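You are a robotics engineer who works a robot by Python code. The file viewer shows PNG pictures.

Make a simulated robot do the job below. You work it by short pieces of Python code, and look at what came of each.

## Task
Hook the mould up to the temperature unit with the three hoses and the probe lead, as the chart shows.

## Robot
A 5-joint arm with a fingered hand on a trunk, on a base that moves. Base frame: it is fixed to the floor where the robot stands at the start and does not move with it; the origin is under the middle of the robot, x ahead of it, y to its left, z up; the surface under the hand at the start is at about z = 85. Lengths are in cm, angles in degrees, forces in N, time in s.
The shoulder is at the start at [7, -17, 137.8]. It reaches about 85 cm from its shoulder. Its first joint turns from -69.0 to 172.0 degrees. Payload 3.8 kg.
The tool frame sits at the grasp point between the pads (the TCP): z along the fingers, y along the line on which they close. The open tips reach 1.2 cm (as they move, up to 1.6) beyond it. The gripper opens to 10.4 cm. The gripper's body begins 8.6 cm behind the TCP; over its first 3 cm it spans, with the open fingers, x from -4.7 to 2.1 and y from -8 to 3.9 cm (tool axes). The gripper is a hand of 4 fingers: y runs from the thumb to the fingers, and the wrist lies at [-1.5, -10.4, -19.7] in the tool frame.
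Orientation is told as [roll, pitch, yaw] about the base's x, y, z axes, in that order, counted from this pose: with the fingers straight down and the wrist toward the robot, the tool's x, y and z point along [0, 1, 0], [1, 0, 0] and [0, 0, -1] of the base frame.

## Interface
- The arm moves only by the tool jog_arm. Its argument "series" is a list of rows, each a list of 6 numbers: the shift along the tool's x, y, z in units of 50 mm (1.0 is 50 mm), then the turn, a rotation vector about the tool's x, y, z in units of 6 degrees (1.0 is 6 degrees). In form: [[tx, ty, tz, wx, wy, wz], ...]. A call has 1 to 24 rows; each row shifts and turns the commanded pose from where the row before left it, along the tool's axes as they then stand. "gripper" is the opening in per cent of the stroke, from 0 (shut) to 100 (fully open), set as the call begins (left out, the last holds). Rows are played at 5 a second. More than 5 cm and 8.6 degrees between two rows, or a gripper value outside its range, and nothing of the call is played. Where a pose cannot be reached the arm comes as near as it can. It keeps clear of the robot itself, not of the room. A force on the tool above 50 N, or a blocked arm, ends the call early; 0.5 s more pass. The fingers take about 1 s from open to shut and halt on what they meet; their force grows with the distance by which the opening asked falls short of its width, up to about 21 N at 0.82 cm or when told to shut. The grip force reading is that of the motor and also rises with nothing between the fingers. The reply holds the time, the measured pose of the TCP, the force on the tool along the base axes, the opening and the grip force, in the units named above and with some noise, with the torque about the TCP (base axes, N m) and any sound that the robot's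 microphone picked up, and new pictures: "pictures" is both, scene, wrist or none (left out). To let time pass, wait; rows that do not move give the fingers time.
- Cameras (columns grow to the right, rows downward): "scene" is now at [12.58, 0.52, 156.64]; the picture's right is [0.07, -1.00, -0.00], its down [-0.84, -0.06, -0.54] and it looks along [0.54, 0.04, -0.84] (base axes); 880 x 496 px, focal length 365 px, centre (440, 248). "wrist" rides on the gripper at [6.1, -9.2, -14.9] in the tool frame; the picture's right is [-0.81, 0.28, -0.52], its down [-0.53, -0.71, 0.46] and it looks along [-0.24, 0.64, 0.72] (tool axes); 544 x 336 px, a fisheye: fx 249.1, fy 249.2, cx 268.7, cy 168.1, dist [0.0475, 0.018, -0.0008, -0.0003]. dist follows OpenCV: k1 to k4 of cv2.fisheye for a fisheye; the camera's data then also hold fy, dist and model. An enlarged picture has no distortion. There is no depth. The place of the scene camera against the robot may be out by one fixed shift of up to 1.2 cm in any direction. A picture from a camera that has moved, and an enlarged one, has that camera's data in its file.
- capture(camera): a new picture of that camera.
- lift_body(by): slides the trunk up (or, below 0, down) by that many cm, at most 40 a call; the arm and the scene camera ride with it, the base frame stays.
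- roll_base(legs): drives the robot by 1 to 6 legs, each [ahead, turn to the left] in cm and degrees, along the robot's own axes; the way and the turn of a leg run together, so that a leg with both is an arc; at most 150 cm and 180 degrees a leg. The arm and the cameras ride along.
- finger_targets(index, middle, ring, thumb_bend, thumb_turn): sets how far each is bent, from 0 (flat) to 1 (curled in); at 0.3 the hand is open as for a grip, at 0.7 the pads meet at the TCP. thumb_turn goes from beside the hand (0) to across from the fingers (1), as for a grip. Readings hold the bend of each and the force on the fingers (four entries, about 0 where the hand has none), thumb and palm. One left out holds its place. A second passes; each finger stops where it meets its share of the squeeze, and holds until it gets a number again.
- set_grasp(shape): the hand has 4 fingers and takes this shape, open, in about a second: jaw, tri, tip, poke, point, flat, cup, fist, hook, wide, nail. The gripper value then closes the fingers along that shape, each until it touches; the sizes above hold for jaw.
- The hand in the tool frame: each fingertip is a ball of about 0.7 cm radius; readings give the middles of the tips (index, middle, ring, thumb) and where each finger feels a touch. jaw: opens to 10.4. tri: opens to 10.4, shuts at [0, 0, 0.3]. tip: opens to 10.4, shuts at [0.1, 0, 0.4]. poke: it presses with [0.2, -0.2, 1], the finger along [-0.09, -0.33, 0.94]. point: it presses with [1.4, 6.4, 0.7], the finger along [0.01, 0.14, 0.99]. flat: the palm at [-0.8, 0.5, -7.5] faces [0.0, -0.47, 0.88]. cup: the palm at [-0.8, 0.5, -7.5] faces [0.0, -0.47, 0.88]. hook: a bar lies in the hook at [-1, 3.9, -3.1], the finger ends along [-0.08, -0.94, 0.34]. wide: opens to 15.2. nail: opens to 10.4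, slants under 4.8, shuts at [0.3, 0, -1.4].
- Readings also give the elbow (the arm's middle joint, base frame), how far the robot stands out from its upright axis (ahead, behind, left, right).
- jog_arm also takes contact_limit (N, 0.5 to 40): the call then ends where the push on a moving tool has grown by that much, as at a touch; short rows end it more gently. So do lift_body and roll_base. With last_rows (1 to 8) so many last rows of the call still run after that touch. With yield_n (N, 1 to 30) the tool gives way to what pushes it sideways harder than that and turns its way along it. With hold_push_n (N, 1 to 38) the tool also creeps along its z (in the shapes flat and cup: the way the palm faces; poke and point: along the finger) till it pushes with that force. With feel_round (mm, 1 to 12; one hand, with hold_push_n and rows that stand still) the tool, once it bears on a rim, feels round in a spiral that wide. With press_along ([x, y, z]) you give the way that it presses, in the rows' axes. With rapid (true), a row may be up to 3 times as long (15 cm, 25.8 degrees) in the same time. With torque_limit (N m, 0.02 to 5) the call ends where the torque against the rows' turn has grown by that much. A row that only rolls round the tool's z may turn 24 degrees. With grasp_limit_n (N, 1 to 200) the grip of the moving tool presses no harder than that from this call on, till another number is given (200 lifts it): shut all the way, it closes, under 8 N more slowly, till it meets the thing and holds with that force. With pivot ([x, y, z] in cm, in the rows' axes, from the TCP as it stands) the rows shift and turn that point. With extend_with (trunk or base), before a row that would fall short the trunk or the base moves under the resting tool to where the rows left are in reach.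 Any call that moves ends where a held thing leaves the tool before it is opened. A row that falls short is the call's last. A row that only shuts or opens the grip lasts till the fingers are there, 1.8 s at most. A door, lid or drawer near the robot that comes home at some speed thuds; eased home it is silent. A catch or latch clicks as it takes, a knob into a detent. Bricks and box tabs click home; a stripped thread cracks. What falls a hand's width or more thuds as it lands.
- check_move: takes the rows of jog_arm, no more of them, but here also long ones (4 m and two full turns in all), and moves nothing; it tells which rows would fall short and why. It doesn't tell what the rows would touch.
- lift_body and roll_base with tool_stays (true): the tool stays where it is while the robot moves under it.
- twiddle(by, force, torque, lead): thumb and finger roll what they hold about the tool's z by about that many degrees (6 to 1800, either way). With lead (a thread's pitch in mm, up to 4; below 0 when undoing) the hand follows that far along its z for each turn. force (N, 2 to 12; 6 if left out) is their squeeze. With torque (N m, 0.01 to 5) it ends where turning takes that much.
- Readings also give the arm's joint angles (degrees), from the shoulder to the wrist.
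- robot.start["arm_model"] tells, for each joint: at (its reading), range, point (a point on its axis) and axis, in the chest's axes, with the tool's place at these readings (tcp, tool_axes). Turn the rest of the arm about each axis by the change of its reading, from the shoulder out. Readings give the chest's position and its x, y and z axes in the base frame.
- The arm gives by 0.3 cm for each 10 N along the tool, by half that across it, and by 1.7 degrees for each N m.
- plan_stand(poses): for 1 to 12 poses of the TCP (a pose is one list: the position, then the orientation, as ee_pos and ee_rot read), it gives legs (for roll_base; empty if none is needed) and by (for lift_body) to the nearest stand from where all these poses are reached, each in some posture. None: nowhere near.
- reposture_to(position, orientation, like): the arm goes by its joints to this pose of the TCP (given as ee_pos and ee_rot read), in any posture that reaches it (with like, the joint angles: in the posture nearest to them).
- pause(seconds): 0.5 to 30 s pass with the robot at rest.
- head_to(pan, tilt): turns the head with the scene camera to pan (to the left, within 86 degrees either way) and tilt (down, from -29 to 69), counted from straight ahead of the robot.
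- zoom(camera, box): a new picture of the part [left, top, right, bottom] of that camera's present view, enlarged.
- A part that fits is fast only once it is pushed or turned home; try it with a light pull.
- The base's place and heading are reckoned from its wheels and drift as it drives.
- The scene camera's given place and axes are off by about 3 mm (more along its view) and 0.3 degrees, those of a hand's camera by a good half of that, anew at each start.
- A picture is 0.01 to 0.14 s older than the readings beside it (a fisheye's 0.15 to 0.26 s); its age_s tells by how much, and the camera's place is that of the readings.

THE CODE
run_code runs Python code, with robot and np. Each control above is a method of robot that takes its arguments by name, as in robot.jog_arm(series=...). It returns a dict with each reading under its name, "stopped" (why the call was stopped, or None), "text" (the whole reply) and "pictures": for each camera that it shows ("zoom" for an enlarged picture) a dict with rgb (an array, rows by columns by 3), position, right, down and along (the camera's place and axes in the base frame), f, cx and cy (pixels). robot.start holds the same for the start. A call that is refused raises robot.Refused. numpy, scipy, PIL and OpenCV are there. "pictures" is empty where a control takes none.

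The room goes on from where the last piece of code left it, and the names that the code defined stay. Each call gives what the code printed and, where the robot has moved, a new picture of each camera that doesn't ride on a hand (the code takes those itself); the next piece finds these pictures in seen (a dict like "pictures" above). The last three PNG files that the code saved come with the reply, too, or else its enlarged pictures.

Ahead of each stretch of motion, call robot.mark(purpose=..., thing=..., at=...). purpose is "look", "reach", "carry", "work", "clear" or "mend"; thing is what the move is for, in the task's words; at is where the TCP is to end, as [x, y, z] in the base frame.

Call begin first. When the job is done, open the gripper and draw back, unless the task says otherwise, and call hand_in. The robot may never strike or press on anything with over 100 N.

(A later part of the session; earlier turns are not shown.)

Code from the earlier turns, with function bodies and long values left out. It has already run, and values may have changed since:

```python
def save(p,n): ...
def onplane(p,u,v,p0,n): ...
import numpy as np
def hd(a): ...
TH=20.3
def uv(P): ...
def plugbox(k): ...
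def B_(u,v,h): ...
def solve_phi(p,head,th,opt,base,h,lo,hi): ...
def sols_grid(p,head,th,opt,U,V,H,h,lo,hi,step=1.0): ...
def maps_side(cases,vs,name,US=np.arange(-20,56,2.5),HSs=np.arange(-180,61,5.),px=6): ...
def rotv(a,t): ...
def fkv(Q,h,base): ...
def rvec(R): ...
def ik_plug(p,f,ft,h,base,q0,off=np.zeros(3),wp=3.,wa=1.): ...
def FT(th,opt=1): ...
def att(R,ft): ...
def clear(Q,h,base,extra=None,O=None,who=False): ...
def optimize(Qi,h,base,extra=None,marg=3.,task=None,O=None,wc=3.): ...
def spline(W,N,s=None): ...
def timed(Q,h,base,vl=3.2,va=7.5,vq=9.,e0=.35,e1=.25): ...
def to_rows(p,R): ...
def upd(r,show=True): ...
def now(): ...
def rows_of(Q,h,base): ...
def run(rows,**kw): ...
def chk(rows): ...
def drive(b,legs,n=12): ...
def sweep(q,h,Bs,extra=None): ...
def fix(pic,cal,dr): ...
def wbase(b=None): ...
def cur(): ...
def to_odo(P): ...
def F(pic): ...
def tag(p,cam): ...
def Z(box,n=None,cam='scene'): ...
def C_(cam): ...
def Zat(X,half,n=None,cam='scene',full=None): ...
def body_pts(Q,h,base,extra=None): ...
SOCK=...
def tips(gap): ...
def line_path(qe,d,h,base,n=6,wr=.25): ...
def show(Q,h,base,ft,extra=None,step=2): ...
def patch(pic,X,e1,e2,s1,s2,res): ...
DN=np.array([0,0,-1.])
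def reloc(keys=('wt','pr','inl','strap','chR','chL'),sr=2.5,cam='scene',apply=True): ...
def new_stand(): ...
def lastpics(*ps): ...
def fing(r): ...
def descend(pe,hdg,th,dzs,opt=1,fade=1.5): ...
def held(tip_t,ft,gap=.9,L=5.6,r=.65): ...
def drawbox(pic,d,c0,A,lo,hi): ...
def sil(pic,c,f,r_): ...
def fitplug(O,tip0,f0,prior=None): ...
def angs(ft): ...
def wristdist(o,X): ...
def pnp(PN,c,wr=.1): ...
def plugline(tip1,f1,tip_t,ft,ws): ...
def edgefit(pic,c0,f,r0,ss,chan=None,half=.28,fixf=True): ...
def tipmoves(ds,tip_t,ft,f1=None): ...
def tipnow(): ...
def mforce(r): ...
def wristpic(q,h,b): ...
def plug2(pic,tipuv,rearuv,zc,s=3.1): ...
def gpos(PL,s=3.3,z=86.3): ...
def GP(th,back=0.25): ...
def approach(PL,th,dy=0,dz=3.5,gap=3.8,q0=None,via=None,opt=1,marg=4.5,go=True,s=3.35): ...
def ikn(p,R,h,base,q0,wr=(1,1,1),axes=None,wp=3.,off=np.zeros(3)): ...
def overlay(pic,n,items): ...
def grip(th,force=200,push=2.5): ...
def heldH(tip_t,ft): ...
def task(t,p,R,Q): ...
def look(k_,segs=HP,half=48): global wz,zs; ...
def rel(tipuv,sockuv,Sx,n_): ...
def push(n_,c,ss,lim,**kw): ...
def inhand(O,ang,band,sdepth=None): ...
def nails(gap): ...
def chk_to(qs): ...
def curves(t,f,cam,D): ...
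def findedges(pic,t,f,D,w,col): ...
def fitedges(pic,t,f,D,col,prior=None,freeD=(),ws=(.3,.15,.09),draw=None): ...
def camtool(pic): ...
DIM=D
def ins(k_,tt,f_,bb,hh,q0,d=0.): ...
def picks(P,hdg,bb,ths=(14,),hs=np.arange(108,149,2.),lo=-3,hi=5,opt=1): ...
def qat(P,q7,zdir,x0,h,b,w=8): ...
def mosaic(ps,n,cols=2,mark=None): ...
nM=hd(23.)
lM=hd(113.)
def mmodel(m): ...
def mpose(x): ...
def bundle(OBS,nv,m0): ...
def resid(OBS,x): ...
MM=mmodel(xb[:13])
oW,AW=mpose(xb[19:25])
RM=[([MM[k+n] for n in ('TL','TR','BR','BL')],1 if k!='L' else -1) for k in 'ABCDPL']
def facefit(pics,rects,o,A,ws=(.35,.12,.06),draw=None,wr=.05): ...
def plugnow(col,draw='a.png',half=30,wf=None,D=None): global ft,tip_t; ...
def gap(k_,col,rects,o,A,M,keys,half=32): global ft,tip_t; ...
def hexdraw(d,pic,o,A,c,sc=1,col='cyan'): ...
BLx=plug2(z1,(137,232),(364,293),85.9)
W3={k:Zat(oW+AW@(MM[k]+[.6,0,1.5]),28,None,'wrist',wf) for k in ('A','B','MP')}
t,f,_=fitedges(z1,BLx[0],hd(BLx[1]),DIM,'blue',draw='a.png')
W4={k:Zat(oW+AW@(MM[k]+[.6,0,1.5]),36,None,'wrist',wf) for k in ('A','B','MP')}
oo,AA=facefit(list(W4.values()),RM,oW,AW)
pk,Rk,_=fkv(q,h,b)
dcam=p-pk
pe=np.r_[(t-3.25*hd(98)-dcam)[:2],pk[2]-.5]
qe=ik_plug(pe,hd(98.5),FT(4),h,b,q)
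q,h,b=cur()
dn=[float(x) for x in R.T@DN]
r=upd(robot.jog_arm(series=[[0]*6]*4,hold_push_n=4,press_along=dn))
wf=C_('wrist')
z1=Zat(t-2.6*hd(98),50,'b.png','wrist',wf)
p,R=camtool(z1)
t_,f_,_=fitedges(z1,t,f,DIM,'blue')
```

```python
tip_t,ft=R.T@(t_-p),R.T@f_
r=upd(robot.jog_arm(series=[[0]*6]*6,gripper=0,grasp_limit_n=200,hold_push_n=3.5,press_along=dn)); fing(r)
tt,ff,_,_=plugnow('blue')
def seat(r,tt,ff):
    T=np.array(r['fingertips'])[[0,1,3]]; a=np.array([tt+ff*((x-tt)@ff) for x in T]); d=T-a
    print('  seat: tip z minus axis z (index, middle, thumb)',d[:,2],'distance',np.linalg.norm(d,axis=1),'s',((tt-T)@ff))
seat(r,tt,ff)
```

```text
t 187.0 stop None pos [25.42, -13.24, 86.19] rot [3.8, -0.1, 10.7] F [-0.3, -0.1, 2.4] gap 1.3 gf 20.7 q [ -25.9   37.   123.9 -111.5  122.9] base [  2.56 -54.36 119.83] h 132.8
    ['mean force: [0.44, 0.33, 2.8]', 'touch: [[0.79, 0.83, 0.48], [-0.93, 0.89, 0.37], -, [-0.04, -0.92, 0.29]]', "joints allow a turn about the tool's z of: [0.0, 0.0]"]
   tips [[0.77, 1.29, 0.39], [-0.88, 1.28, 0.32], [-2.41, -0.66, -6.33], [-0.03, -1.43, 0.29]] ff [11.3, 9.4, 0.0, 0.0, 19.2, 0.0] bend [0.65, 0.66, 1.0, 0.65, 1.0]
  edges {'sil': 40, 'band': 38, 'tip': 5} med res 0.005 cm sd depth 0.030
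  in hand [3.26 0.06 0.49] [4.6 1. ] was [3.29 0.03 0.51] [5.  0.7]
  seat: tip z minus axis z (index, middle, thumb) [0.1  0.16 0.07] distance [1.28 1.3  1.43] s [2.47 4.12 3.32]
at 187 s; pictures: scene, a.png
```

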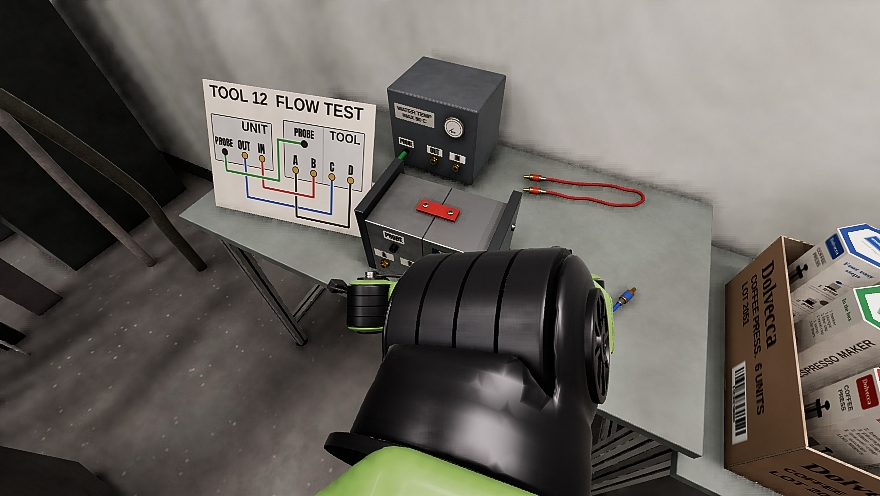

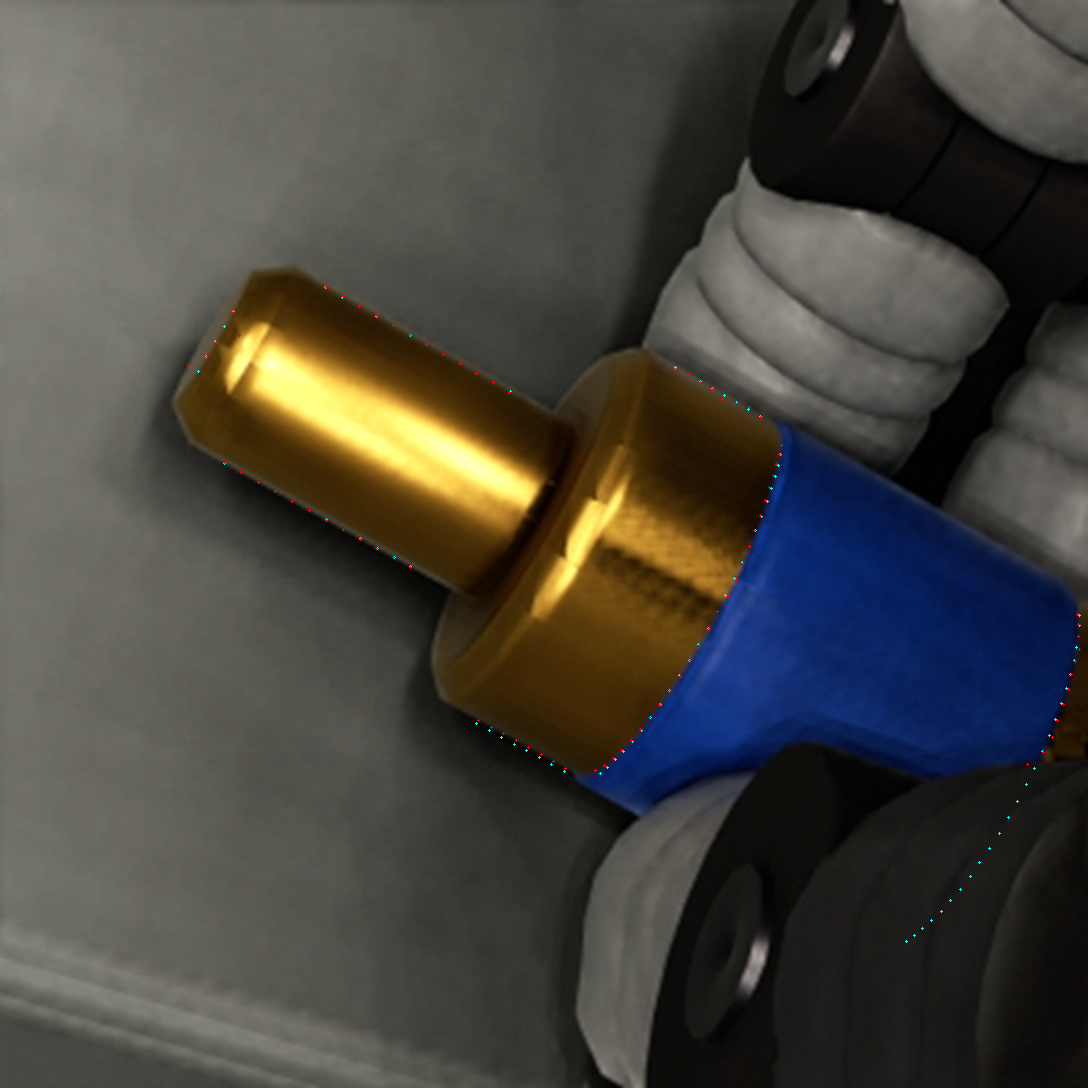

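```python
tip_t,ft=tt,ff; ex=heldH(tip_t,ft)
z2=Z([590,275,660,315],'b.png'); sf=C_('scene')
q,h,b=cur(); th=6; t2=np.array([0,0,.25])+3.3*FT(th)
for s_,tn in [(22,-36),(22,-42),(24,-42),(24,-47),(26,-42),(26,-47),(24,-52)]:
    bb=drive(b,[[s_,tn]])[-1]; qC,ph,e=ins('C',tip_t,ft,bb,148,[-24,14,115,-100,150],-1.5)
    L=[]
    for hh in (136,140,144,148):
        q2,ph2,e2=ins('OUT',t2,FT(th),bb,hh,[30,10,50,-80,140],1.6)
        if e2<.05 and q2[2]>20: L.append((hh,round(ph2),q2.round(0).astype(int).tolist(),round(float(clear(q2,hh,bb)),1)))
    pk=[(x[1],x[2]) for x in picks(np.array([59,-42]),22,bb,ths=(th,),lo=-6,hi=6)]
    print(s_,tn,uv(bb).round(1),round(bb[2]-TH),'C',qC.round(0),ph,round(e,2),'\n    OUT',L,'\n    pick',np.array(pk).tolist())
```

```text
22 -36 [-13.9 -30.2] 61 C [-29.  13. 113. -97. 155.] 19.8 0.0 
    OUT [(136, 15, [45, 29, 38, -97, 131], -0.5), (140, 17, [47, 28, 25, -86, 132], -0.3)] 
    pick []
22 -42 [-12.8 -30.6] 55 C [-30.  10. 115. -90. 149.] 27.9 0.0 
    OUT [(136, 20, [45, 23, 43, -97, 131], -0.1), (140, 22, [46, 22, 32, -86, 131], 0.0)] 
    pick []
24 -42 [-12.3 -28.7] 55 C [-33.  11. 116. -89. 150.] 26.5 0.0 
    OUT [(136, 18, [41, 24, 48, -100, 131], -0.2), (140, 19, [42, 23, 38, -91, 132], -0.1), (144, 21, [46, 22, 23, -77, 131], 0.0)] 
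    pick []
24 -47 [-11.4 -29.1] 50 C [-32.   8. 116. -85. 144.] 31.9 0.0 
    OUT [(136, 23, [42, 19, 51, -99, 130], 0.1), (140, 24, [42, 18, 42, -90, 131], 0.1), (144, 25, [46, 18, 27, -78, 131], 0.2)] 
    pick []
26 -42 [-11.9 -26.8] 55 C [-35.  12. 116. -89. 151.] 25.1 0.0 
    OUT [(136, 16, [38, 25, 52, -103, 131], -0.4), (140, 17, [39, 24, 44, -94, 131], -0.3), (144, 19, [41, 23, 31, -83, 132], -0.1)] 
    pick []
26 -47 [-10.8 -27.2] 50 C [-35.   9. 117. -84. 144.] 30.6 0.0 
    OUT [(136, 21, [39, 20, 56, -102, 130], -0.0), (140, 22, [39, 19, 47, -94, 131], 0.0), (144, 23, [41, 18, 36, -83, 131], 0.1)] 
    pick []
24 -52 [-10.4 -29.5] 45 C [-32.   4. 116. -81. 137.] 36.2 0.0 
    OUT [(136, 28, [42, 14, 53, -97, 130], 0.2), (140, 28, [43, 13, 44, -88, 130], 0.2), (144, 30, [46, 13, 29, -76, 130], 0.3)] 
    pick []
at 187 s; pictures: b.png
```

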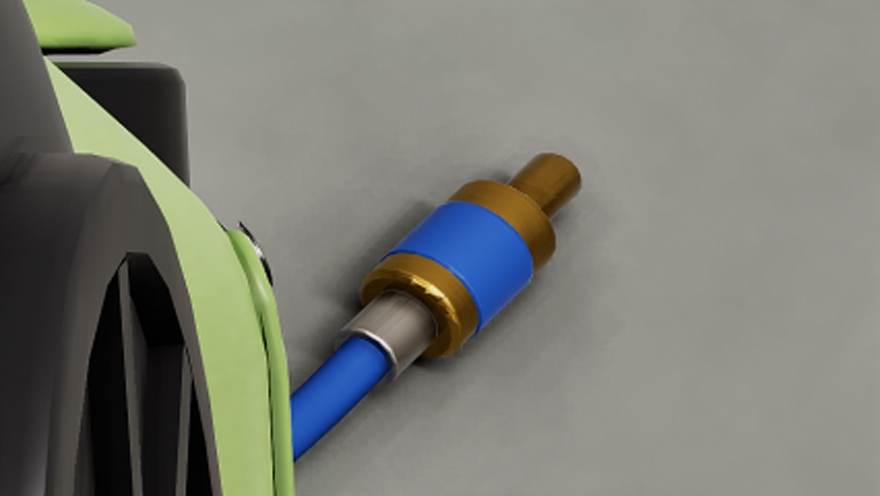

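```python
BLy=plug2(z2,(557,172),(368,353),85.9); print(BLy,uv(BLy[0])); pg2=gpos(BLy,3.25,86.2)
for u_,v_ in [(-13,-30),(-10,-30),(-7,-30)]:
  for hdg in range(0,71,10):
    bb=B_(u_,v_,hdg); print(u_,v_,hdg,[(hh,round(x['phi']),x['q'].round(0).astype(int).tolist()) for hh in (128,134,140,144,148) for x in solve_phi(pg2,BLy[1],5,1,bb,hh,-12,12) if x['marg']>2])
```

```text
(array([ 63.35, -43.59,  85.9 ]), np.float64(-4.917254593922019), np.float64(5.582872200786098)) [ 44.3  -62.87]
-13 -30 0 []
-13 -30 10 []
-13 -30 20 [(134, 3, [13, 32, 79, -111, 124]), (140, 5, [14, 29, 68, -99, 126]), (144, 8, [15, 27, 59, -90, 126]), (148, 10, [18, 26, 48, -80, 126])]
-13 -30 30 [(140, -6, [8, 35, 65, -104, 132]), (144, -3, [10, 33, 56, -94, 133]), (148, 0, [13, 31, 45, -83, 133])]
-13 -30 40 [(148, -10, [11, 35, 35, -84, 138])]
-13 -30 50 []
-13 -30 60 []
-13 -30 70 []
-10 -30 0 []
-10 -30 10 []
-10 -30 20 [(140, 4, [8, 29, 76, -103, 128]), (144, 6, [9, 28, 67, -94, 128]), (148, 8, [11, 26, 57, -84, 129])]
-10 -30 30 [(140, -8, [3, 35, 72, -107, 135]), (144, -6, [4, 32, 64, -98, 135]), (148, -2, [7, 31, 54, -88, 136])]
-10 -30 40 []
-10 -30 50 []
-10 -30 60 []
-10 -30 70 []
-7 -30 0 []
-7 -30 10 [(134, 11, [10, 25, 92, -112, 121])]
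-7 -30 20 [(140, 2, [3, 30, 82, -106, 130]), (144, 4, [3, 28, 74, -97, 131]), (148, 7, [5, 26, 65, -87, 131])]
-7 -30 30 [(140, -10, [-2, 34, 78, -111, 137]), (144, -7, [-1, 32, 71, -102, 138]), (148, -4, [1, 30, 61, -92, 138])]
-7 -30 40 []
-7 -30 50 []
-7 -30 60 []
-7 -30 70 []
at 187 s; pictures: none, as the robot has not moved
```

```python
q,h,b=cur(); bI=drive(b,[[22,-37]])[-1]; hI=148.
qC,ph,e=ins('C',tip_t,ft,bI,hI,[-24,14,115,-100,150],-1.2); pC,RC,_=fkv(qC,hI,bI)
qT=ikn(pC-1.*nM-1.5*lM+[0,0,5],RC,hI,bI,qC,wr=(.15,)*3); qT[4]=128; pT,RT,_=fkv(qT,hI,bI); print(qC,ph,qT,pT,att(RT,ft),uv(fkv(qT,hI,b)[0]))
sw=np.array([sweep(qT,hI,drive(b,[[s_,t_]]),ex).min() for s_,t_ in ((22,-37),(23,-39),(23,-35))]); print(sw)
print([round(float(clear(q,hh,b,ex)),1) for hh in np.arange(134,149,2.)]); assert sw.min()>1.5
robot.mark(purpose='carry',thing='blue hose',at=to_odo(pC))
r=upd(robot.lift_body(by=float(hI-h))); fing(r)
q,h,b=cur(); Qp=timed(spline([q,qT],12),h,b,vl=2.8); show(Qp,h,b,ft,ex,3); r=run(rows_of(Qp,h,b)); fing(r)
assert not r['stopped'] and r['finger_gap']>1.1
w=C_('wrist'); save(w,'w.png')
```

```text
[-28.88  12.81 113.23 -96.35 154.14] 20.8 [ -33.37   14.67  125.28 -104.14  128.  ] [ 25.43 -19.2   94.44] [49.6 -7.2 19.5] [  4.7  -30.16]
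[4.46 3.93 4.56]
[0.8, 1.2, 1.9, 1.9, 1.9, 1.9, 2.0, 2.7]
t 189.3 stop None pos [25.25, -13.27, 101.28] rot [3.7, 0.0, 10.8] F [0.9, 0.1, -0.4] gap 1.3 gf 21.0 q [ -25.9   36.9  123.8 -111.4  122.9] base [  2.66 -54.28 119.82] h 147.86
    ['touch: [[0.81, 0.89, 0.41], [-0.94, 0.83, 0.35], -, [0.1, -0.86, 0.34]]']
   tips [[0.77, 1.29, 0.39], [-0.88, 1.28, 0.32], [-2.58, -0.44, -6.67], [-0.03, -1.43, 0.29]] ff [10.5, 8.7, 0.0, 0.0, 19.2, 0.1] bend [0.65, 0.66, 1.0, 0.65, 1.0]
0 [ -26.   37.  124. -111.  123.] [ 25.5 -14.3 101.1] [97.6 -0.9 -0.1] 2.5
3 [ -28.   30.  124. -109.  125.] [ 22.3 -18.3  98.2] [94.5 -2.6  6.6] 6.1
6 [ -32.   20.  125. -106.  127.] [ 17.7 -23.6  95.4] [89.7 -5.4 15. ] 11.3
9 [ -33.   15.  125. -104.  128.] [ 15.  -26.6  94.3] [86.6 -7.2 19.5] 11.7
{'mould': (2.5, (0, 11)), 'sMP': (5.7, (0, 19))}
t 191.6 stop None pos [15.29, -25.98, 94.56] rot [-2.8, 19.4, -2.7] F [-0.3, -0.3, 0.1] gap 1.3 gf 21.5 q [ -33.3   14.6  125.5 -104.5  127.9] base [  2.62 -54.28 119.82] h 147.86
    ['touch: [[0.8, 0.9, 0.4], [-0.91, 0.91, 0.24], -, [-0.02, -0.87, 0.34]]', "joints allow a turn about the tool's z of: [0.0, 0.0]"]
   tips [[0.77, 1.29, 0.39], [-0.88, 1.28, 0.32], [-2.58, -0.44, -6.67], [-0.03, -1.43, 0.29]] ff [10.2, 8.9, 0.0, 0.0, 19.0, 0.0] bend [0.65, 0.66, 1.0, 0.65, 1.0]
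at 192 s; pictures: scene, w.png
```

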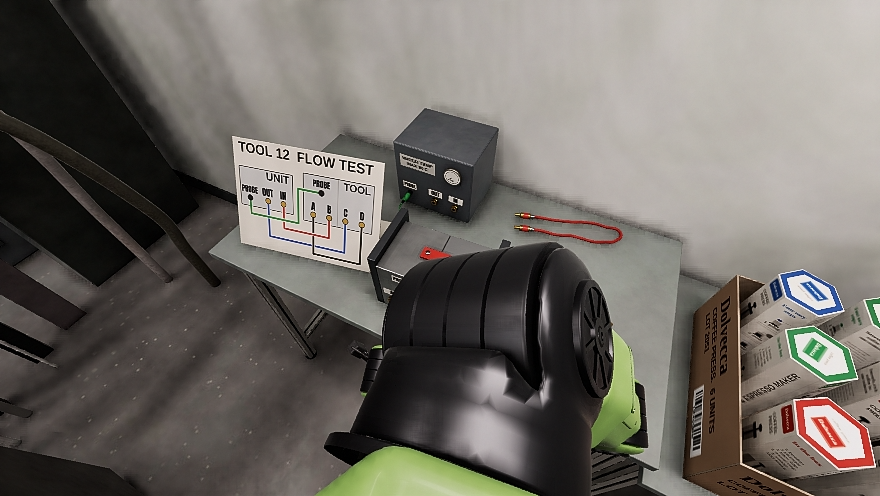

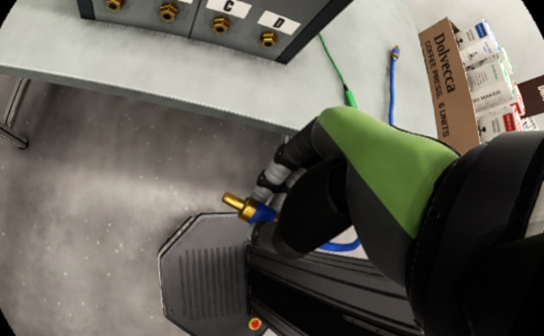

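```python
r=upd(robot.roll_base(legs=[[22,-36.5]])); fing(r); new_stand(); reloc(sr=3.5); q,h,b=cur(); print(b,uv(b),b[2]-TH)
wf=C_('wrist'); save(wf,'w.png'); ps=[Zat(oW+AW@(MM[k]+[1.2,0,2]),34,None,'wrist',wf) for k in 'ABCD']
oo,AA=facefit(ps,RM,oW,AW,ws=(.6,.3,.12,.06)); tt,ff,_,_=plugnow('blue',wf=wf); seat(r,tt,ff)
```

```text
t 194.1 stop None pos [25.62, -18.79, 94.43] rot [-2.9, 19.2, -40.3] F [0.1, -0.3, -0.1] gap 1.3 gf 21.0 q [ -33.3   14.6  125.5 -104.5  127.9] base [ -1.65 -33.54  82.21] h 147.99
    ['touch: [[0.7, 0.91, 0.43], [-0.99, 0.94, 0.27], -, [0.01, -0.97, 0.3]]']
   tips [[0.77, 1.29, 0.39], [-1.05, 1.27, 0.23], [-2.58, -0.44, -6.67], [0.01, -1.4, 0.21]] ff [11.1, 8.2, 0.0, 0.0, 18.9, 0.0] bend [0.65, 0.66, 1.0, 0.65, 1.0]
   wt 0.84 1.5 -0.5;   pr 0.92 1.5 -0.62;   inl 0.98 1.34 -0.26;   strap 0.28 0.82 -0.1;   chR 0.95 1.26 -0.34;   chL 0.93 1.66 -0.78;
 drift [-0.53 -0.11 -1.06] res 0.06 5
[ -2.18 -33.65  81.15] [-13.72 -30.8 ] 60.85337186577358
  face: n 136 med 0.003 offset [ 0.09 -0.05  0.21 -0.07  0.14 -0.04] sd [0.   0.   0.01]
  edges {'sil': 40, 'band': 37, 'tip': 5} med res 0.004 cm sd depth 0.027
  in hand [ 3.36 -0.03  0.25] [3.1 1.1] was [3.26 0.06 0.49] [4.6 1. ]
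  seat: tip z minus axis z (index, middle, thumb) [0.28 0.22 0.14] distance [1.4  1.4  1.31] s [2.56 4.38 3.38]
at 194 s; pictures: scene, w.png, a.png
```

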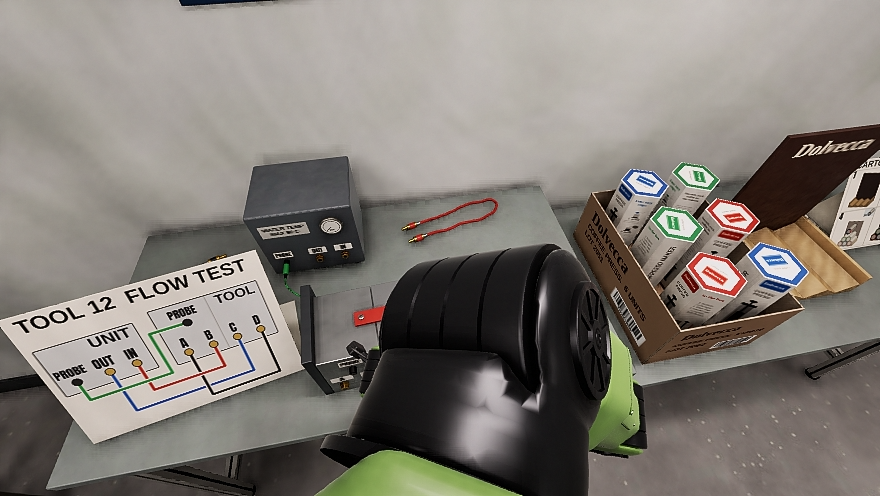

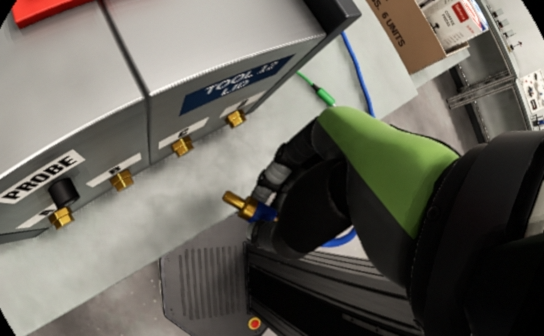

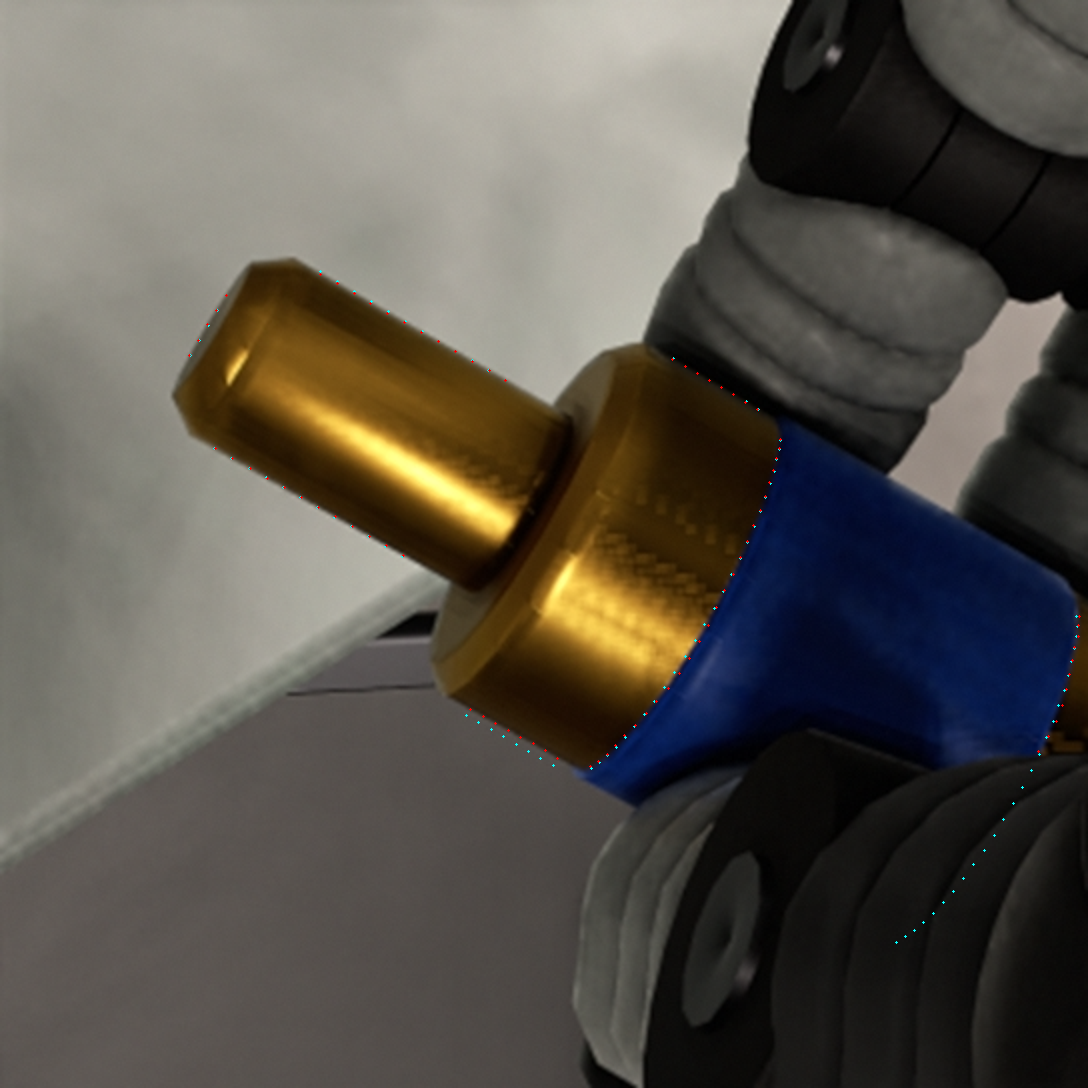

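```python
oo4,AA4=facefit(list(W4.values()),RM,oW,AW)
for k_,u_,v_ in [('B',2,474),('B',150,505),('B',300,538),('A',60,478),('A',200,528)]:
    X=onplane(F(W4[k_]),u_,v_,oo4+AA4@[1.2,0,0],AA4[:,0]); print((AA4.T@(X-oo4)).round(2),end=' ')
print()
Y0=0.0
def plugnow(col,draw='a.png',half=30,wf=None,D=None,sy=.015,free=('rp','rb')):
    wf=wf or C_('wrist'); p,R=camtool(wf); z=Zat(p+R@(tip_t-1.8*ft),half,None,'wrist',wf); p,R=camtool(z)
    pr=None if sy is None else (lambda t,f:[((R.T@(t-3.3*f-p))[1]-Y0)/sy*k_ for k_ in (.7,)*12])
    t,f,D2=fitedges(z,p+R@tip_t,R@ft,D or DIM,col,prior=pr,freeD=free,draw=draw); tt=R.T@(t-p); ff=R.T@f; print('  in hand',tt,angs(ff),'was',tip_t,angs(ft),{k:round(float(D2[k]),3) for k in free}); return tt,ff,t,f
plugnow('blue',sy=None); tt,ff,_,_=plugnow('blue'); seat(r,tt,ff)
p,R=camtool(z1)
for fr in ((),('rp','rb')):
    t_,f_,D2=fitedges(z1,p+R@tip_t,R@ft,DIM,'blue',freeD=fr); print(R.T@(t_-p),angs(R.T@f_),D2)
```

```text
face: n 75 med 0.005 offset [-0.02 -0.12 -0.05 -0.12 -0.05 -0.17] sd [0.01 0.   0.01]
[ 1.2   4.69 -4.41] [ 1.2   2.74 -3.9 ] [ 1.2  0.7 -3.4] [ 1.2  11.67 -4.35] [ 1.2   9.71 -4.31] 
  edges {'sil': 40, 'band': 38, 'tip': 5} med res 0.002 cm sd depth 0.029
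  in hand [ 3.38 -0.09  0.18] [3.1 0.4] was [3.26 0.06 0.49] [4.6 1. ] {'rp': 0.436, 'rb': 0.876}
  edges {'sil': 40, 'band': 38, 'tip': 5} med res 0.002 cm sd depth 0.033
  in hand [3.3  0.05 0.4 ] [4.1 0.9] was [3.26 0.06 0.49] [4.6 1. ] {'rp': 0.443, 'rb': 0.888}
  seat: tip z minus axis z (index, middle, thumb) [0.17 0.14 0.05] distance [1.29 1.3  1.4 ] s [2.5  4.33 3.32]
  edges {'sil': 40, 'band': 52, 'tip': 5} med res 0.005 cm sd depth 0.034
[3.29 0.03 0.51] [5.  0.7] {'rp': np.float64(0.4414966905528545), 'rb': np.float64(0.899099748699989), 'sb': np.float64(2.368881176903952), 'sb2': np.float64(3.9520646861617026), 's0': 0.0}
  edges {'sil': 40, 'band': 52, 'tip': 5} med res 0.004 cm sd depth 0.030
[3.29 0.04 0.52] [5.1 0.8] {'rp': np.float64(0.4441478454439999), 'rb': np.float64(0.8981672153064063), 'sb': np.float64(2.368881176903952), 'sb2': np.float64(3.9520646861617026), 's0': 0.0}
at 194 s; pictures: a.png
```

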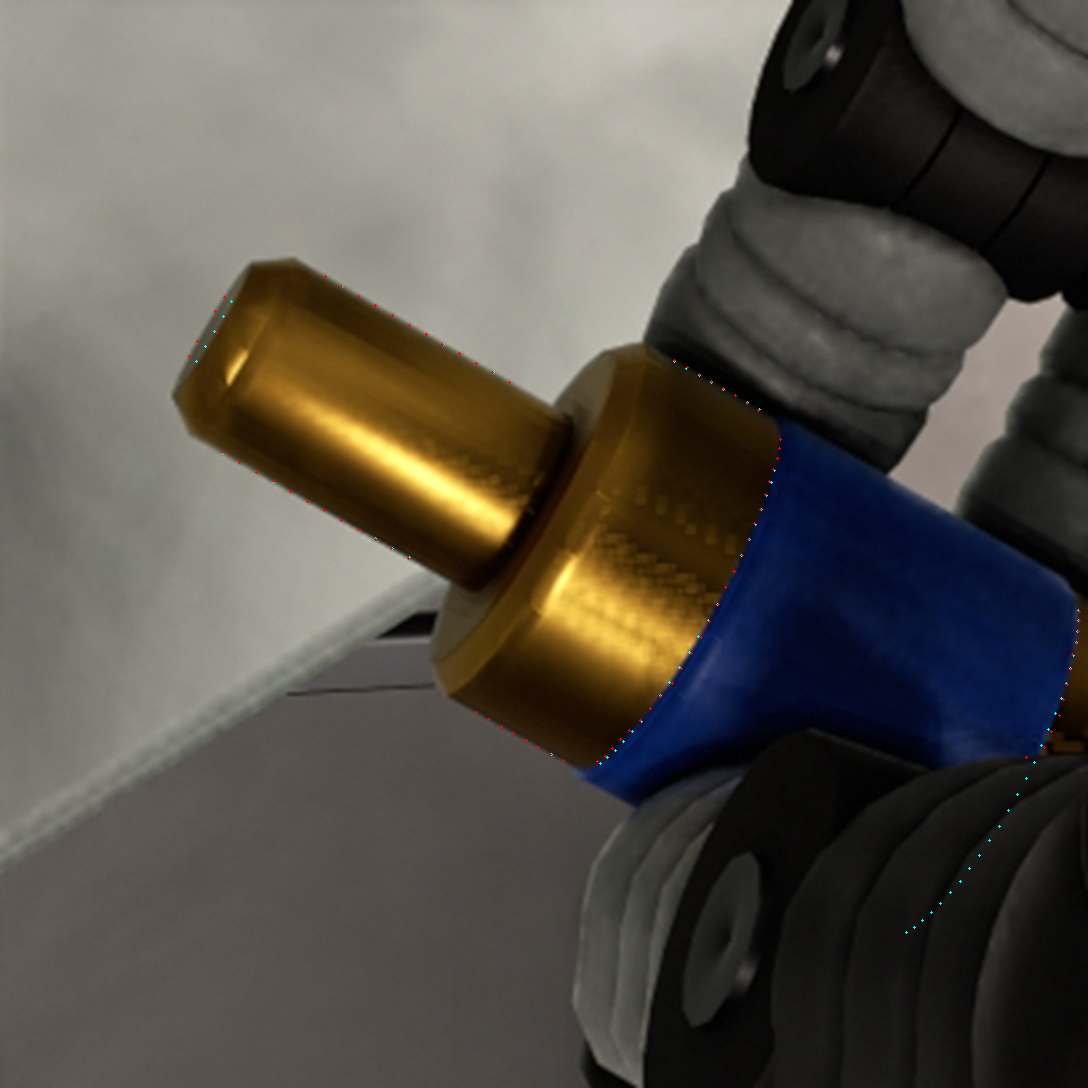

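```python
tip_t,ft=tt,ff; ex=heldH(tip_t,ft); q,h,b=cur(); dcam=camtool(wf)[0]-fkv(q,h,b)[0]; print(dcam)
Sx=oo+AA@MM['C']-dcam*.7
qC=ik_plug(Sx-1.1*nM,nM,ft,h,b,qC,off=tip_t); qn=ik_plug(Sx-2.2*nM+[0,0,.7]-.3*lM,hd(27),ft,h,b,qC,off=tip_t)
Qp=timed(spline([q,qn,qC],20,s=[0,8,10]),h,b,vl=1.5,va=6,vq=8); show(Qp,h,b,ft,ex,2)
assert clear(Qp,h,b,ex).min()>.8
r=run(rows_of(Qp,h,b)+[[0]*6]*4); fing(r)
e,fa,tt,ff=gap('C','blue',RM,oW,AW,MM,'ABCD'); seat(r,tt,ff); wz=Zat(SOCK['C'][0]-.9*nM,40,'b.png','wrist')
```

```text
[0.07 0.08 0.12]
0 [ -33.   15.  126. -104.  128.] [ 25.4 -19.4  94.5] [50.1 -6.8 19.4] 4.5
2 [ -34.   14.  124. -101.  134.] [ 25.6 -19.2  93.5] [44.1 -4.3 20.5] 4.8
4 [-34.  13. 120. -96. 145.] [ 26.1 -18.7  91.8] [34.2 -1.1 22. ] 3.5
6 [-31.  13. 116. -96. 152.] [ 27.  -17.8  90.3] [26.2  0.  21.3] 2.0
8 [-28.  13. 113. -98. 154.] [ 27.6 -17.   89.8] [23.   0.  19.7] 1.1
{'table': (3.1, (8, 17)), 'mould': (2.7, (8, 19)), 'plateR': (5.6, (8, 7)), 'sB': (5.0, (8, 19)), 'sC': (1.1, (8, 19)), 'sD': (2.7, (8, 11))}
t 196.6 stop None pos [27.81, -16.39, 89.92] rot [4.3, 19.5, -64.9] F [-0.4, -0.4, 0.2] gap 1.29 gf 21.5 q [-27.7  12.8 112.9 -98.6 153.8] base [ -1.62 -33.51  82.21] h 147.85
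    ['mean force: [0.08, -0.36, -0.37]', 'touch: [[0.78, 0.85, 0.38], [-0.97, 0.89, 0.3], -, [-0.03, -0.87, 0.3]]', "joints allow a turn about the tool's z of: [0.0, 0.0]"]
   tips [[0.77, 1.29, 0.39], [-1.02, 1.45, 0.34], [-2.58, -0.44, -6.67], [0.01, -1.4, 0.21]] ff [10.5, 8.8, 0.0, 0.1, 19.1, 0.0] bend [0.65, 0.66, 1.0, 0.65, 1.0]
  face: n 95 med 0.004 offset [-0.03  0.09 -0.01  0.    0.09  0.03] sd [0.   0.01 0.04]
  edges {'sil': 40, 'band': 38, 'tip': 5} med res 0.003 cm sd depth 0.032
  in hand [ 3.3  -0.04  0.34] [ 3.1 -0.7] was [3.3  0.05 0.4 ] [4.1 0.9] {'rp': 0.438, 'rb': 0.885}
tip-socket along/left/up [-1.04  0.13  0.2 ] plug yaw/pitch [1.5  1.42]
  seat: tip z minus axis z (index, middle, thumb) [0.19 0.24 0.05] distance [1.31 1.46 1.4 ] s [2.54 4.33 3.27]
at 197 s; pictures: scene, w.png, a.png, b.png
```

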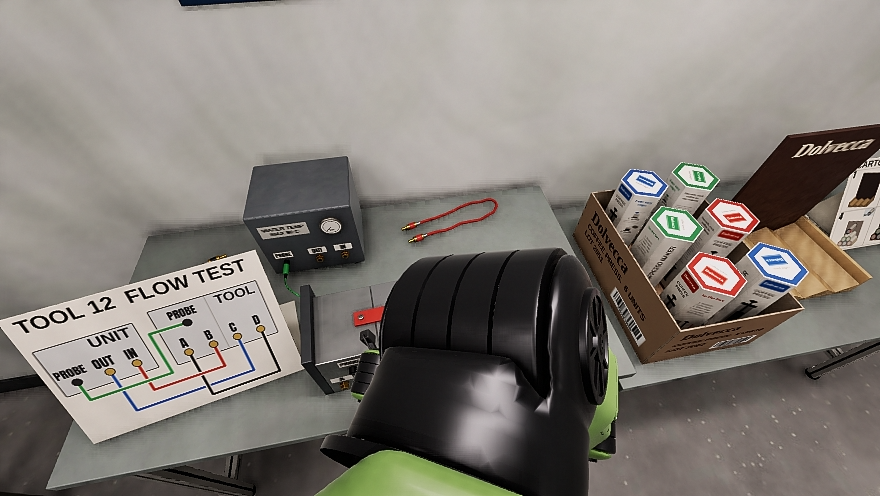

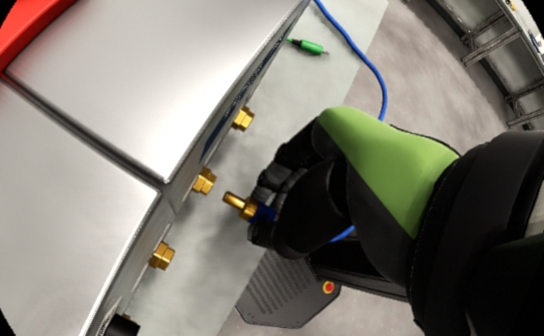

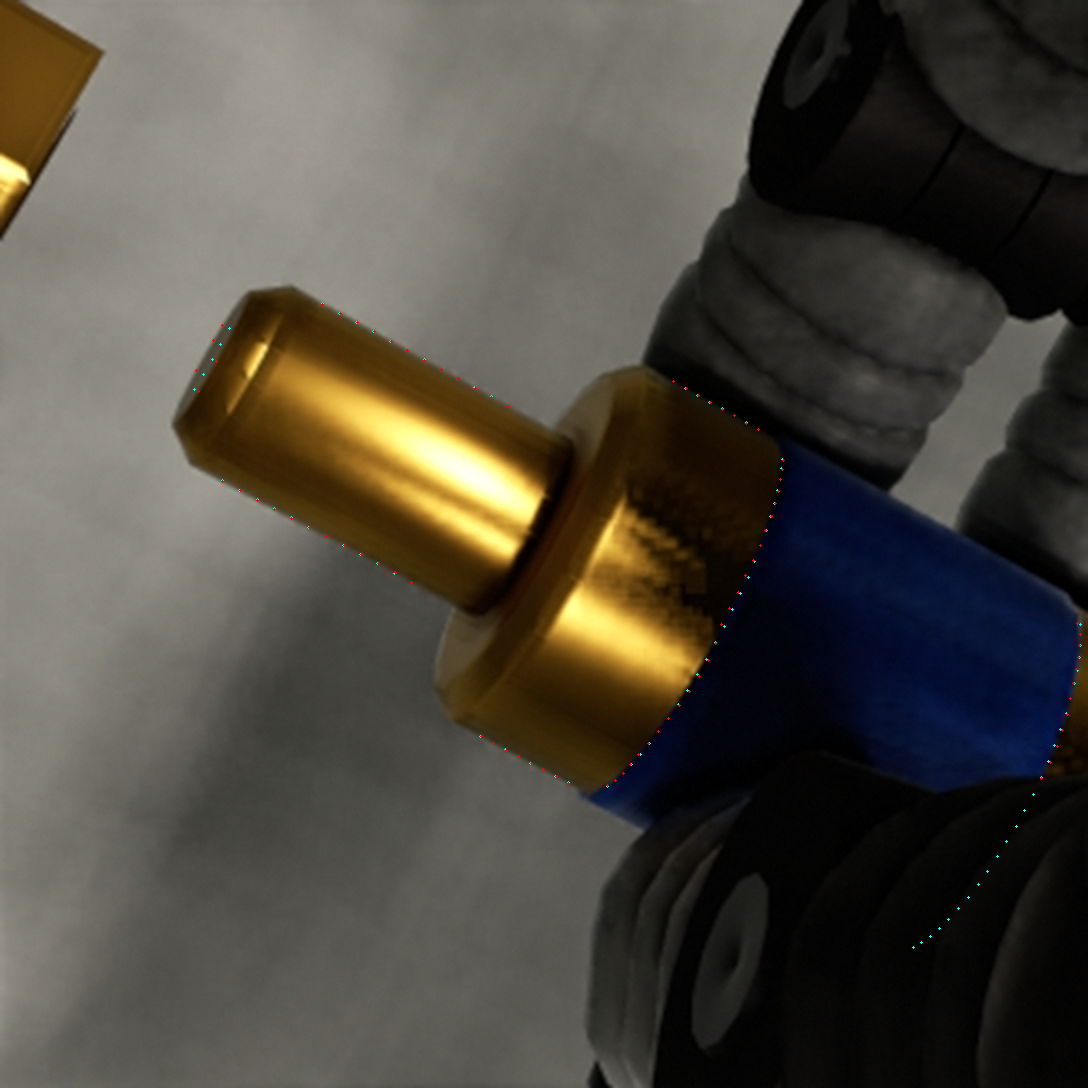

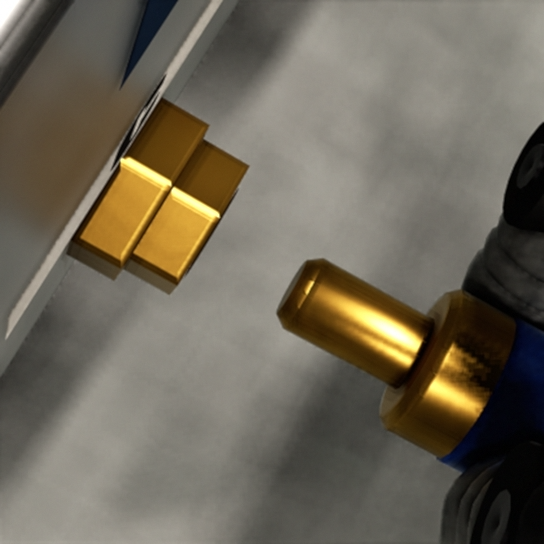

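```python
def feed(e,fa,A,ss,lim,**kw):
    """take out the measured offset and tilt, then go along the socket's axis"""
    q,h,b=cur(); p,R,_=fkv(q,h,b); f1=R@ft+A@(np.array([1,0,0])-fa); f1/=np.linalg.norm(f1); c=-A@[0,e[1],e[2]]
    ds=[c*min(1,(i+1)/2)+s*A[:,0] for i,s in enumerate(ss)]; t0=tipnow()
    r=run(tipmoves(ds,tip_t,ft,f1),contact_limit=lim,**kw); print('moved',A.T@(tipnow()-t0),'F',A.T@mforce(r),r['finger forces']); return r
tip_t,ft=tt,ff; robot.mark(purpose='work',thing='blue hose into C',at=to_odo(SOCK['C'][0]-1.7*nM))
r=feed(np.array([0,.13,.17]),fa,AW,[.25,.5,.75,1.0,1.25,1.5,1.75,2.0,2.2],3.5)
wz=Zat(SOCK['C'][0]-.9*nM,44,'b.png','wrist')
```

```text
t 198.8 stop stopped in row 8: the force on the tool changed by as much as was asked; the commanded pose now lies on the row's line, as far along as the tool got pos [29.41, -15.89, 89.76] rot [3.0, 14.0, -67.0] F [-0.2, -0.6, 0.1] gap 1.28 gf 20.5 q [ -22.5   13.7  108.5 -105.   153.6] base [ -1.65 -33.56  82.21] h 147.85
    ['touch: [[0.69, 0.9, 0.43], [-0.97, 0.83, 0.33], -, [-0.12, -0.88, 0.29]]', "joints allow a turn about the tool's z of: [0.0, 0.0]", "stopped in row 8: the force on the tool changed by as much as was asked; the commanded pose now lies on the row's line, as far along as the tool got"]
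moved [ 1.67 -0.25 -0.23] F [-0.42 -0.47  0.1 ] [9.7, 9.5, 0.0, 0.1, 18.6, 0.0]
at 199 s; pictures: scene, b.png
```

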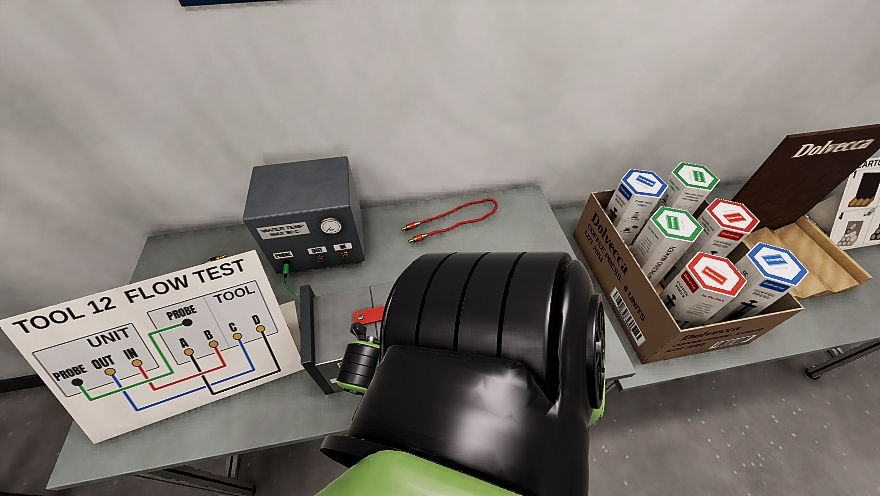

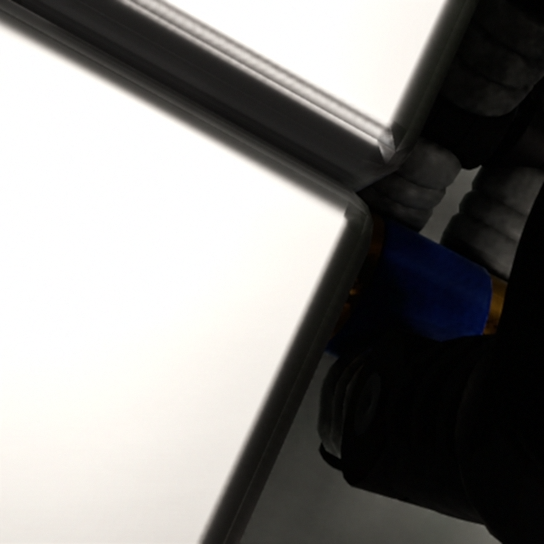

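```python
r=push(nM,[0,0,0],[.2,.4,.6,.8,1.0,1.2,1.4,1.6],12); fing(r)
wz=Zat(SOCK['C'][0]-1.5*nM,44,'b.png','wrist')
```

```text
t 201.1 stop stopped in row 8: the force on the tool changed by as much as was asked; the commanded pose now lies on the row's line, as far along as the tool got pos [30.08, -15.7, 89.76] rot [2.7, 12.1, -67.0] F [-4.3, -1.7, -0.6] gap 1.29 gf 20.7 q [ -20.7   14.3  106.8 -106.8  152.9] base [ -1.84 -33.63  82.21] h 147.81
    ['touch: [[0.76, 0.69, 0.34], [-0.97, 0.76, 0.3], -, [-0.23, -1.0, 0.27]]', "joints allow a turn about the tool's z of: [0.0, 0.0]", "stopped in row 8: the force on the tool changed by as much as was asked; the commanded pose now lies on the row's line, as far along as the tool got"]
moved 0.62 -0.04 -0.05 F along/left/up -4.6 0.1 -0.6 [9.4, 8.5, 0.1, 0.0, 18.9, 0.1]
   tips [[0.83, 1.2, 0.32], [-1.03, 1.35, 0.31], [-2.58, -0.44, -6.67], [-0.25, -1.5, 0.18]] ff [9.4, 8.5, 0.1, 0.0, 18.9, 0.1] bend [0.67, 0.67, 1.0, 0.64, 1.0]
at 201 s; pictures: scene, b.png
```

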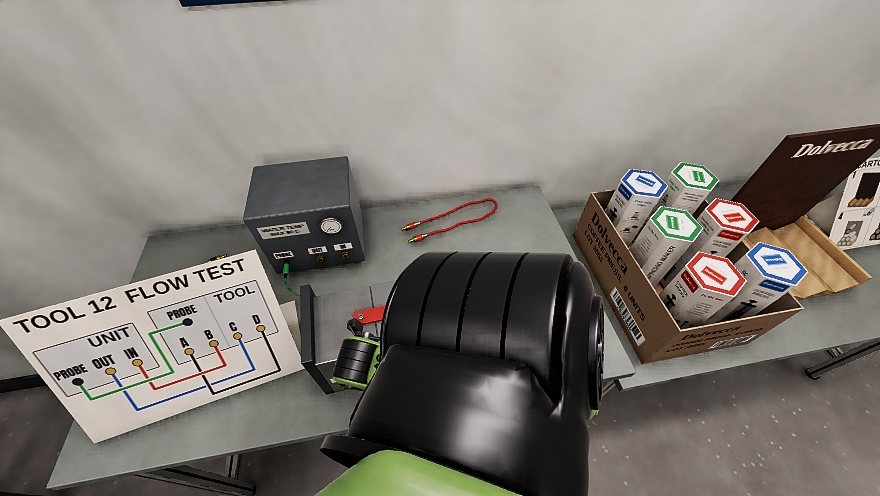

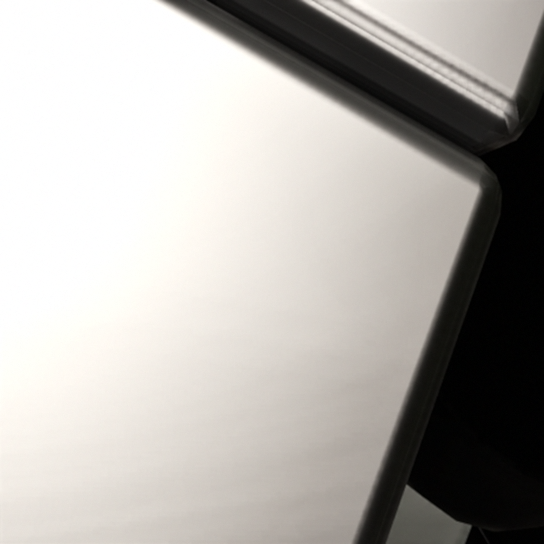

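```python
r=push(nM,[0,0,0],[.2,.4,.6,.8,1.0,1.15,1.3,1.45,1.6],13.5); fing(r); print(r['text'])
wf=C_('wrist'); save(wf,'w.png')
```

```text
t 203.2 stop None pos [31.31, -15.05, 89.77] rot [2.5, 9.7, -67.1] F [-14.3, -5.3, 2.2] gap 1.25 gf 21.5 q [ -18.    15.2  104.  -108.9  152.1] base [ -2.   -33.57  82.22] h 147.91
    ['touch: [[0.79, 0.6, 0.23], [-1.03, 0.79, 0.28], -, [-0.08, -1.0, 0.3]]', "joints allow a turn about the tool's z of: [0.0, 0.0]"]
moved 1.22 0.11 0.06 F along/left/up -15.2 0.7 2.2 [7.7, 8.7, 0.0, 0.1, 18.9, 0.0]
   tips [[0.77, 0.85, 0.33], [-1.03, 1.35, 0.31], [-2.58, -0.44, -6.67], [-0.05, -1.46, 0.34]] ff [7.7, 8.7, 0.0, 0.1, 18.9, 0.0] bend [0.7, 0.67, 1.0, 0.65, 1.0]
time_s: 203.2
ee_pos: [31.31, -15.05, 89.77]
ee_rot: [2.5, 9.7, -67.1]
force: [-14.3, -5.3, 2.2]
torque: [0.02, 0.0, 0.08]
finger_gap: 1.25
gripper_force: 21.5
shape: tri
bend: [0.7, 0.67, 1.0, 0.65, 1.0]
finger forces: [7.7, 8.7, 0.0, 0.1, 18.9, 0.0]
fingertips: [[0.77, 0.85, 0.33], [-1.03, 1.35, 0.31], [-2.58, -0.44, -6.67], [-0.05, -1.46, 0.34]]
touch: [[0.79, 0.6, 0.23], [-1.03, 0.79, 0.28], -, [-0.08, -1.0, 0.3]]
joint angles: [-18.0, 15.2, 0.0, 104.0, 0.0, -108.9, 152.1]
elbow: [23.72, -37.5, 115.89]
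joints allow a turn about the tool's z of: [0.0, 0.0]
trunk travel left (down, up): [-93.2, 0.8]
robot x, y, heading: [-1.68, -33.75, 82.2]
stands out: [34.0, 27.2, 30.9, 34.5]
chest position: [-2.0, -33.57, 147.91]
chest axes: [[0.1354, 0.9908, 0.0011], [-0.9908, 0.1354, -0.0023], [-0.0024, -0.0008, 1.0]]
head pan, tilt: [-72.1, 52.0]
at 203 s; pictures: scene, w.png
```

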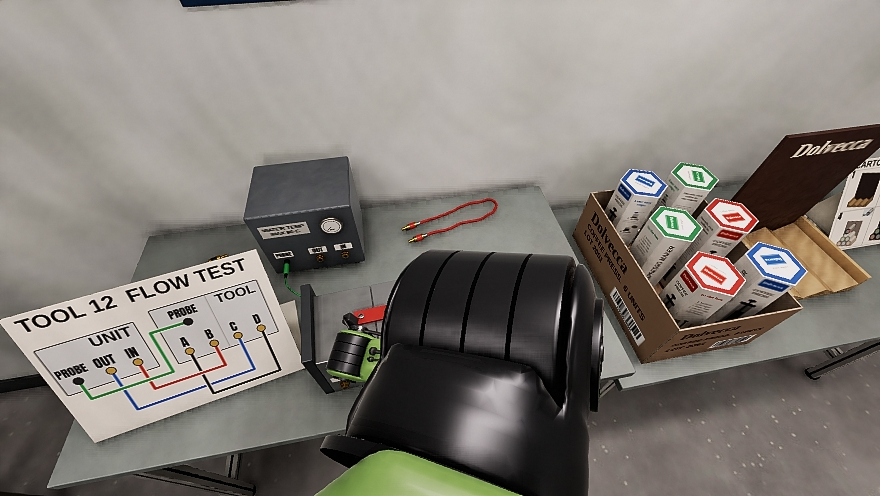

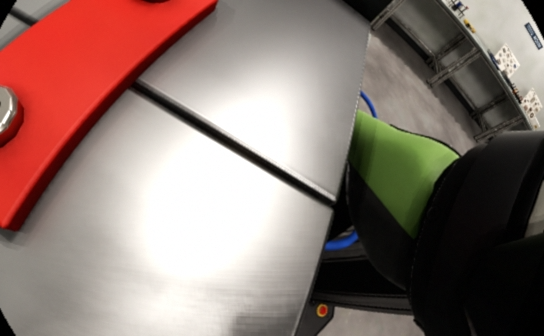

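```python
r=run(tipmoves([-s*nM for s in (.3,.6,.85)],tip_t,ft)); print(AW.T@mforce(r)); fing(r)
rows=tipmoves([-s*nM for s in (0,0,0,.3,.9,1.7,2.5,3.0,3.3)],tip_t,ft)
r=run(rows+[[0]*6]*3,gripper=26); fing(r)
wf=C_('wrist'); save(wf,'w.png'); wz=Zat(SOCK['C'][0]-2*nM,56,'b.png','wrist',wf)
```

```text
t 204.3 stop None pos [31.04, -15.16, 89.75] rot [2.8, 11.1, -66.9] F [-0.9, -0.5, 2.2] gap 1.18 gf 21.0 q [ -19.2   15.   105.4 -107.8  152.5] base [ -1.73 -33.6   82.2 ] h 147.95
    ['touch: [[0.84, 0.61, 0.3], [-0.98, 0.83, 0.34], -, [0.03, -1.08, 0.3]]', "joints allow a turn about the tool's z of: [0.0, 0.0]"]
[-1.02 -0.11  2.2 ]
   tips [[0.77, 0.85, 0.33], [-1.03, 1.35, 0.31], [-2.58, -0.44, -6.67], [0.13, -1.51, 0.37]] ff [8.8, 9.4, 0.1, 0.0, 18.2, 0.1] bend [0.7, 0.67, 1.0, 0.65, 1.0]
t 207.6 stop None pos [28.04, -16.69, 89.76] rot [2.7, 16.3, -67.0] F [-0.5, 0.5, -0.4] gap 2.63 gf 0.1 q [ -25.2   12.5  110.9 -102.9  154.2] base [ -1.68 -33.59  82.21] h 147.92
    ['mean force: [-0.14, -0.32, 0.0]', "joints allow a turn about the tool's z of: [0.0, 0.0]"]
   tips [[0.91, 1.98, 0.44], [-0.78, 2.1, 0.43], [-2.49, -0.68, -5.65], [0.07, -2.21, 0.29]] ff [0.0, 0.1, 0.0, 0.0, 0.0, 0.0] bend [0.6, 0.59, 0.95, 0.6, 1.0]
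at 208 s; pictures: scene, w.png, b.png
```

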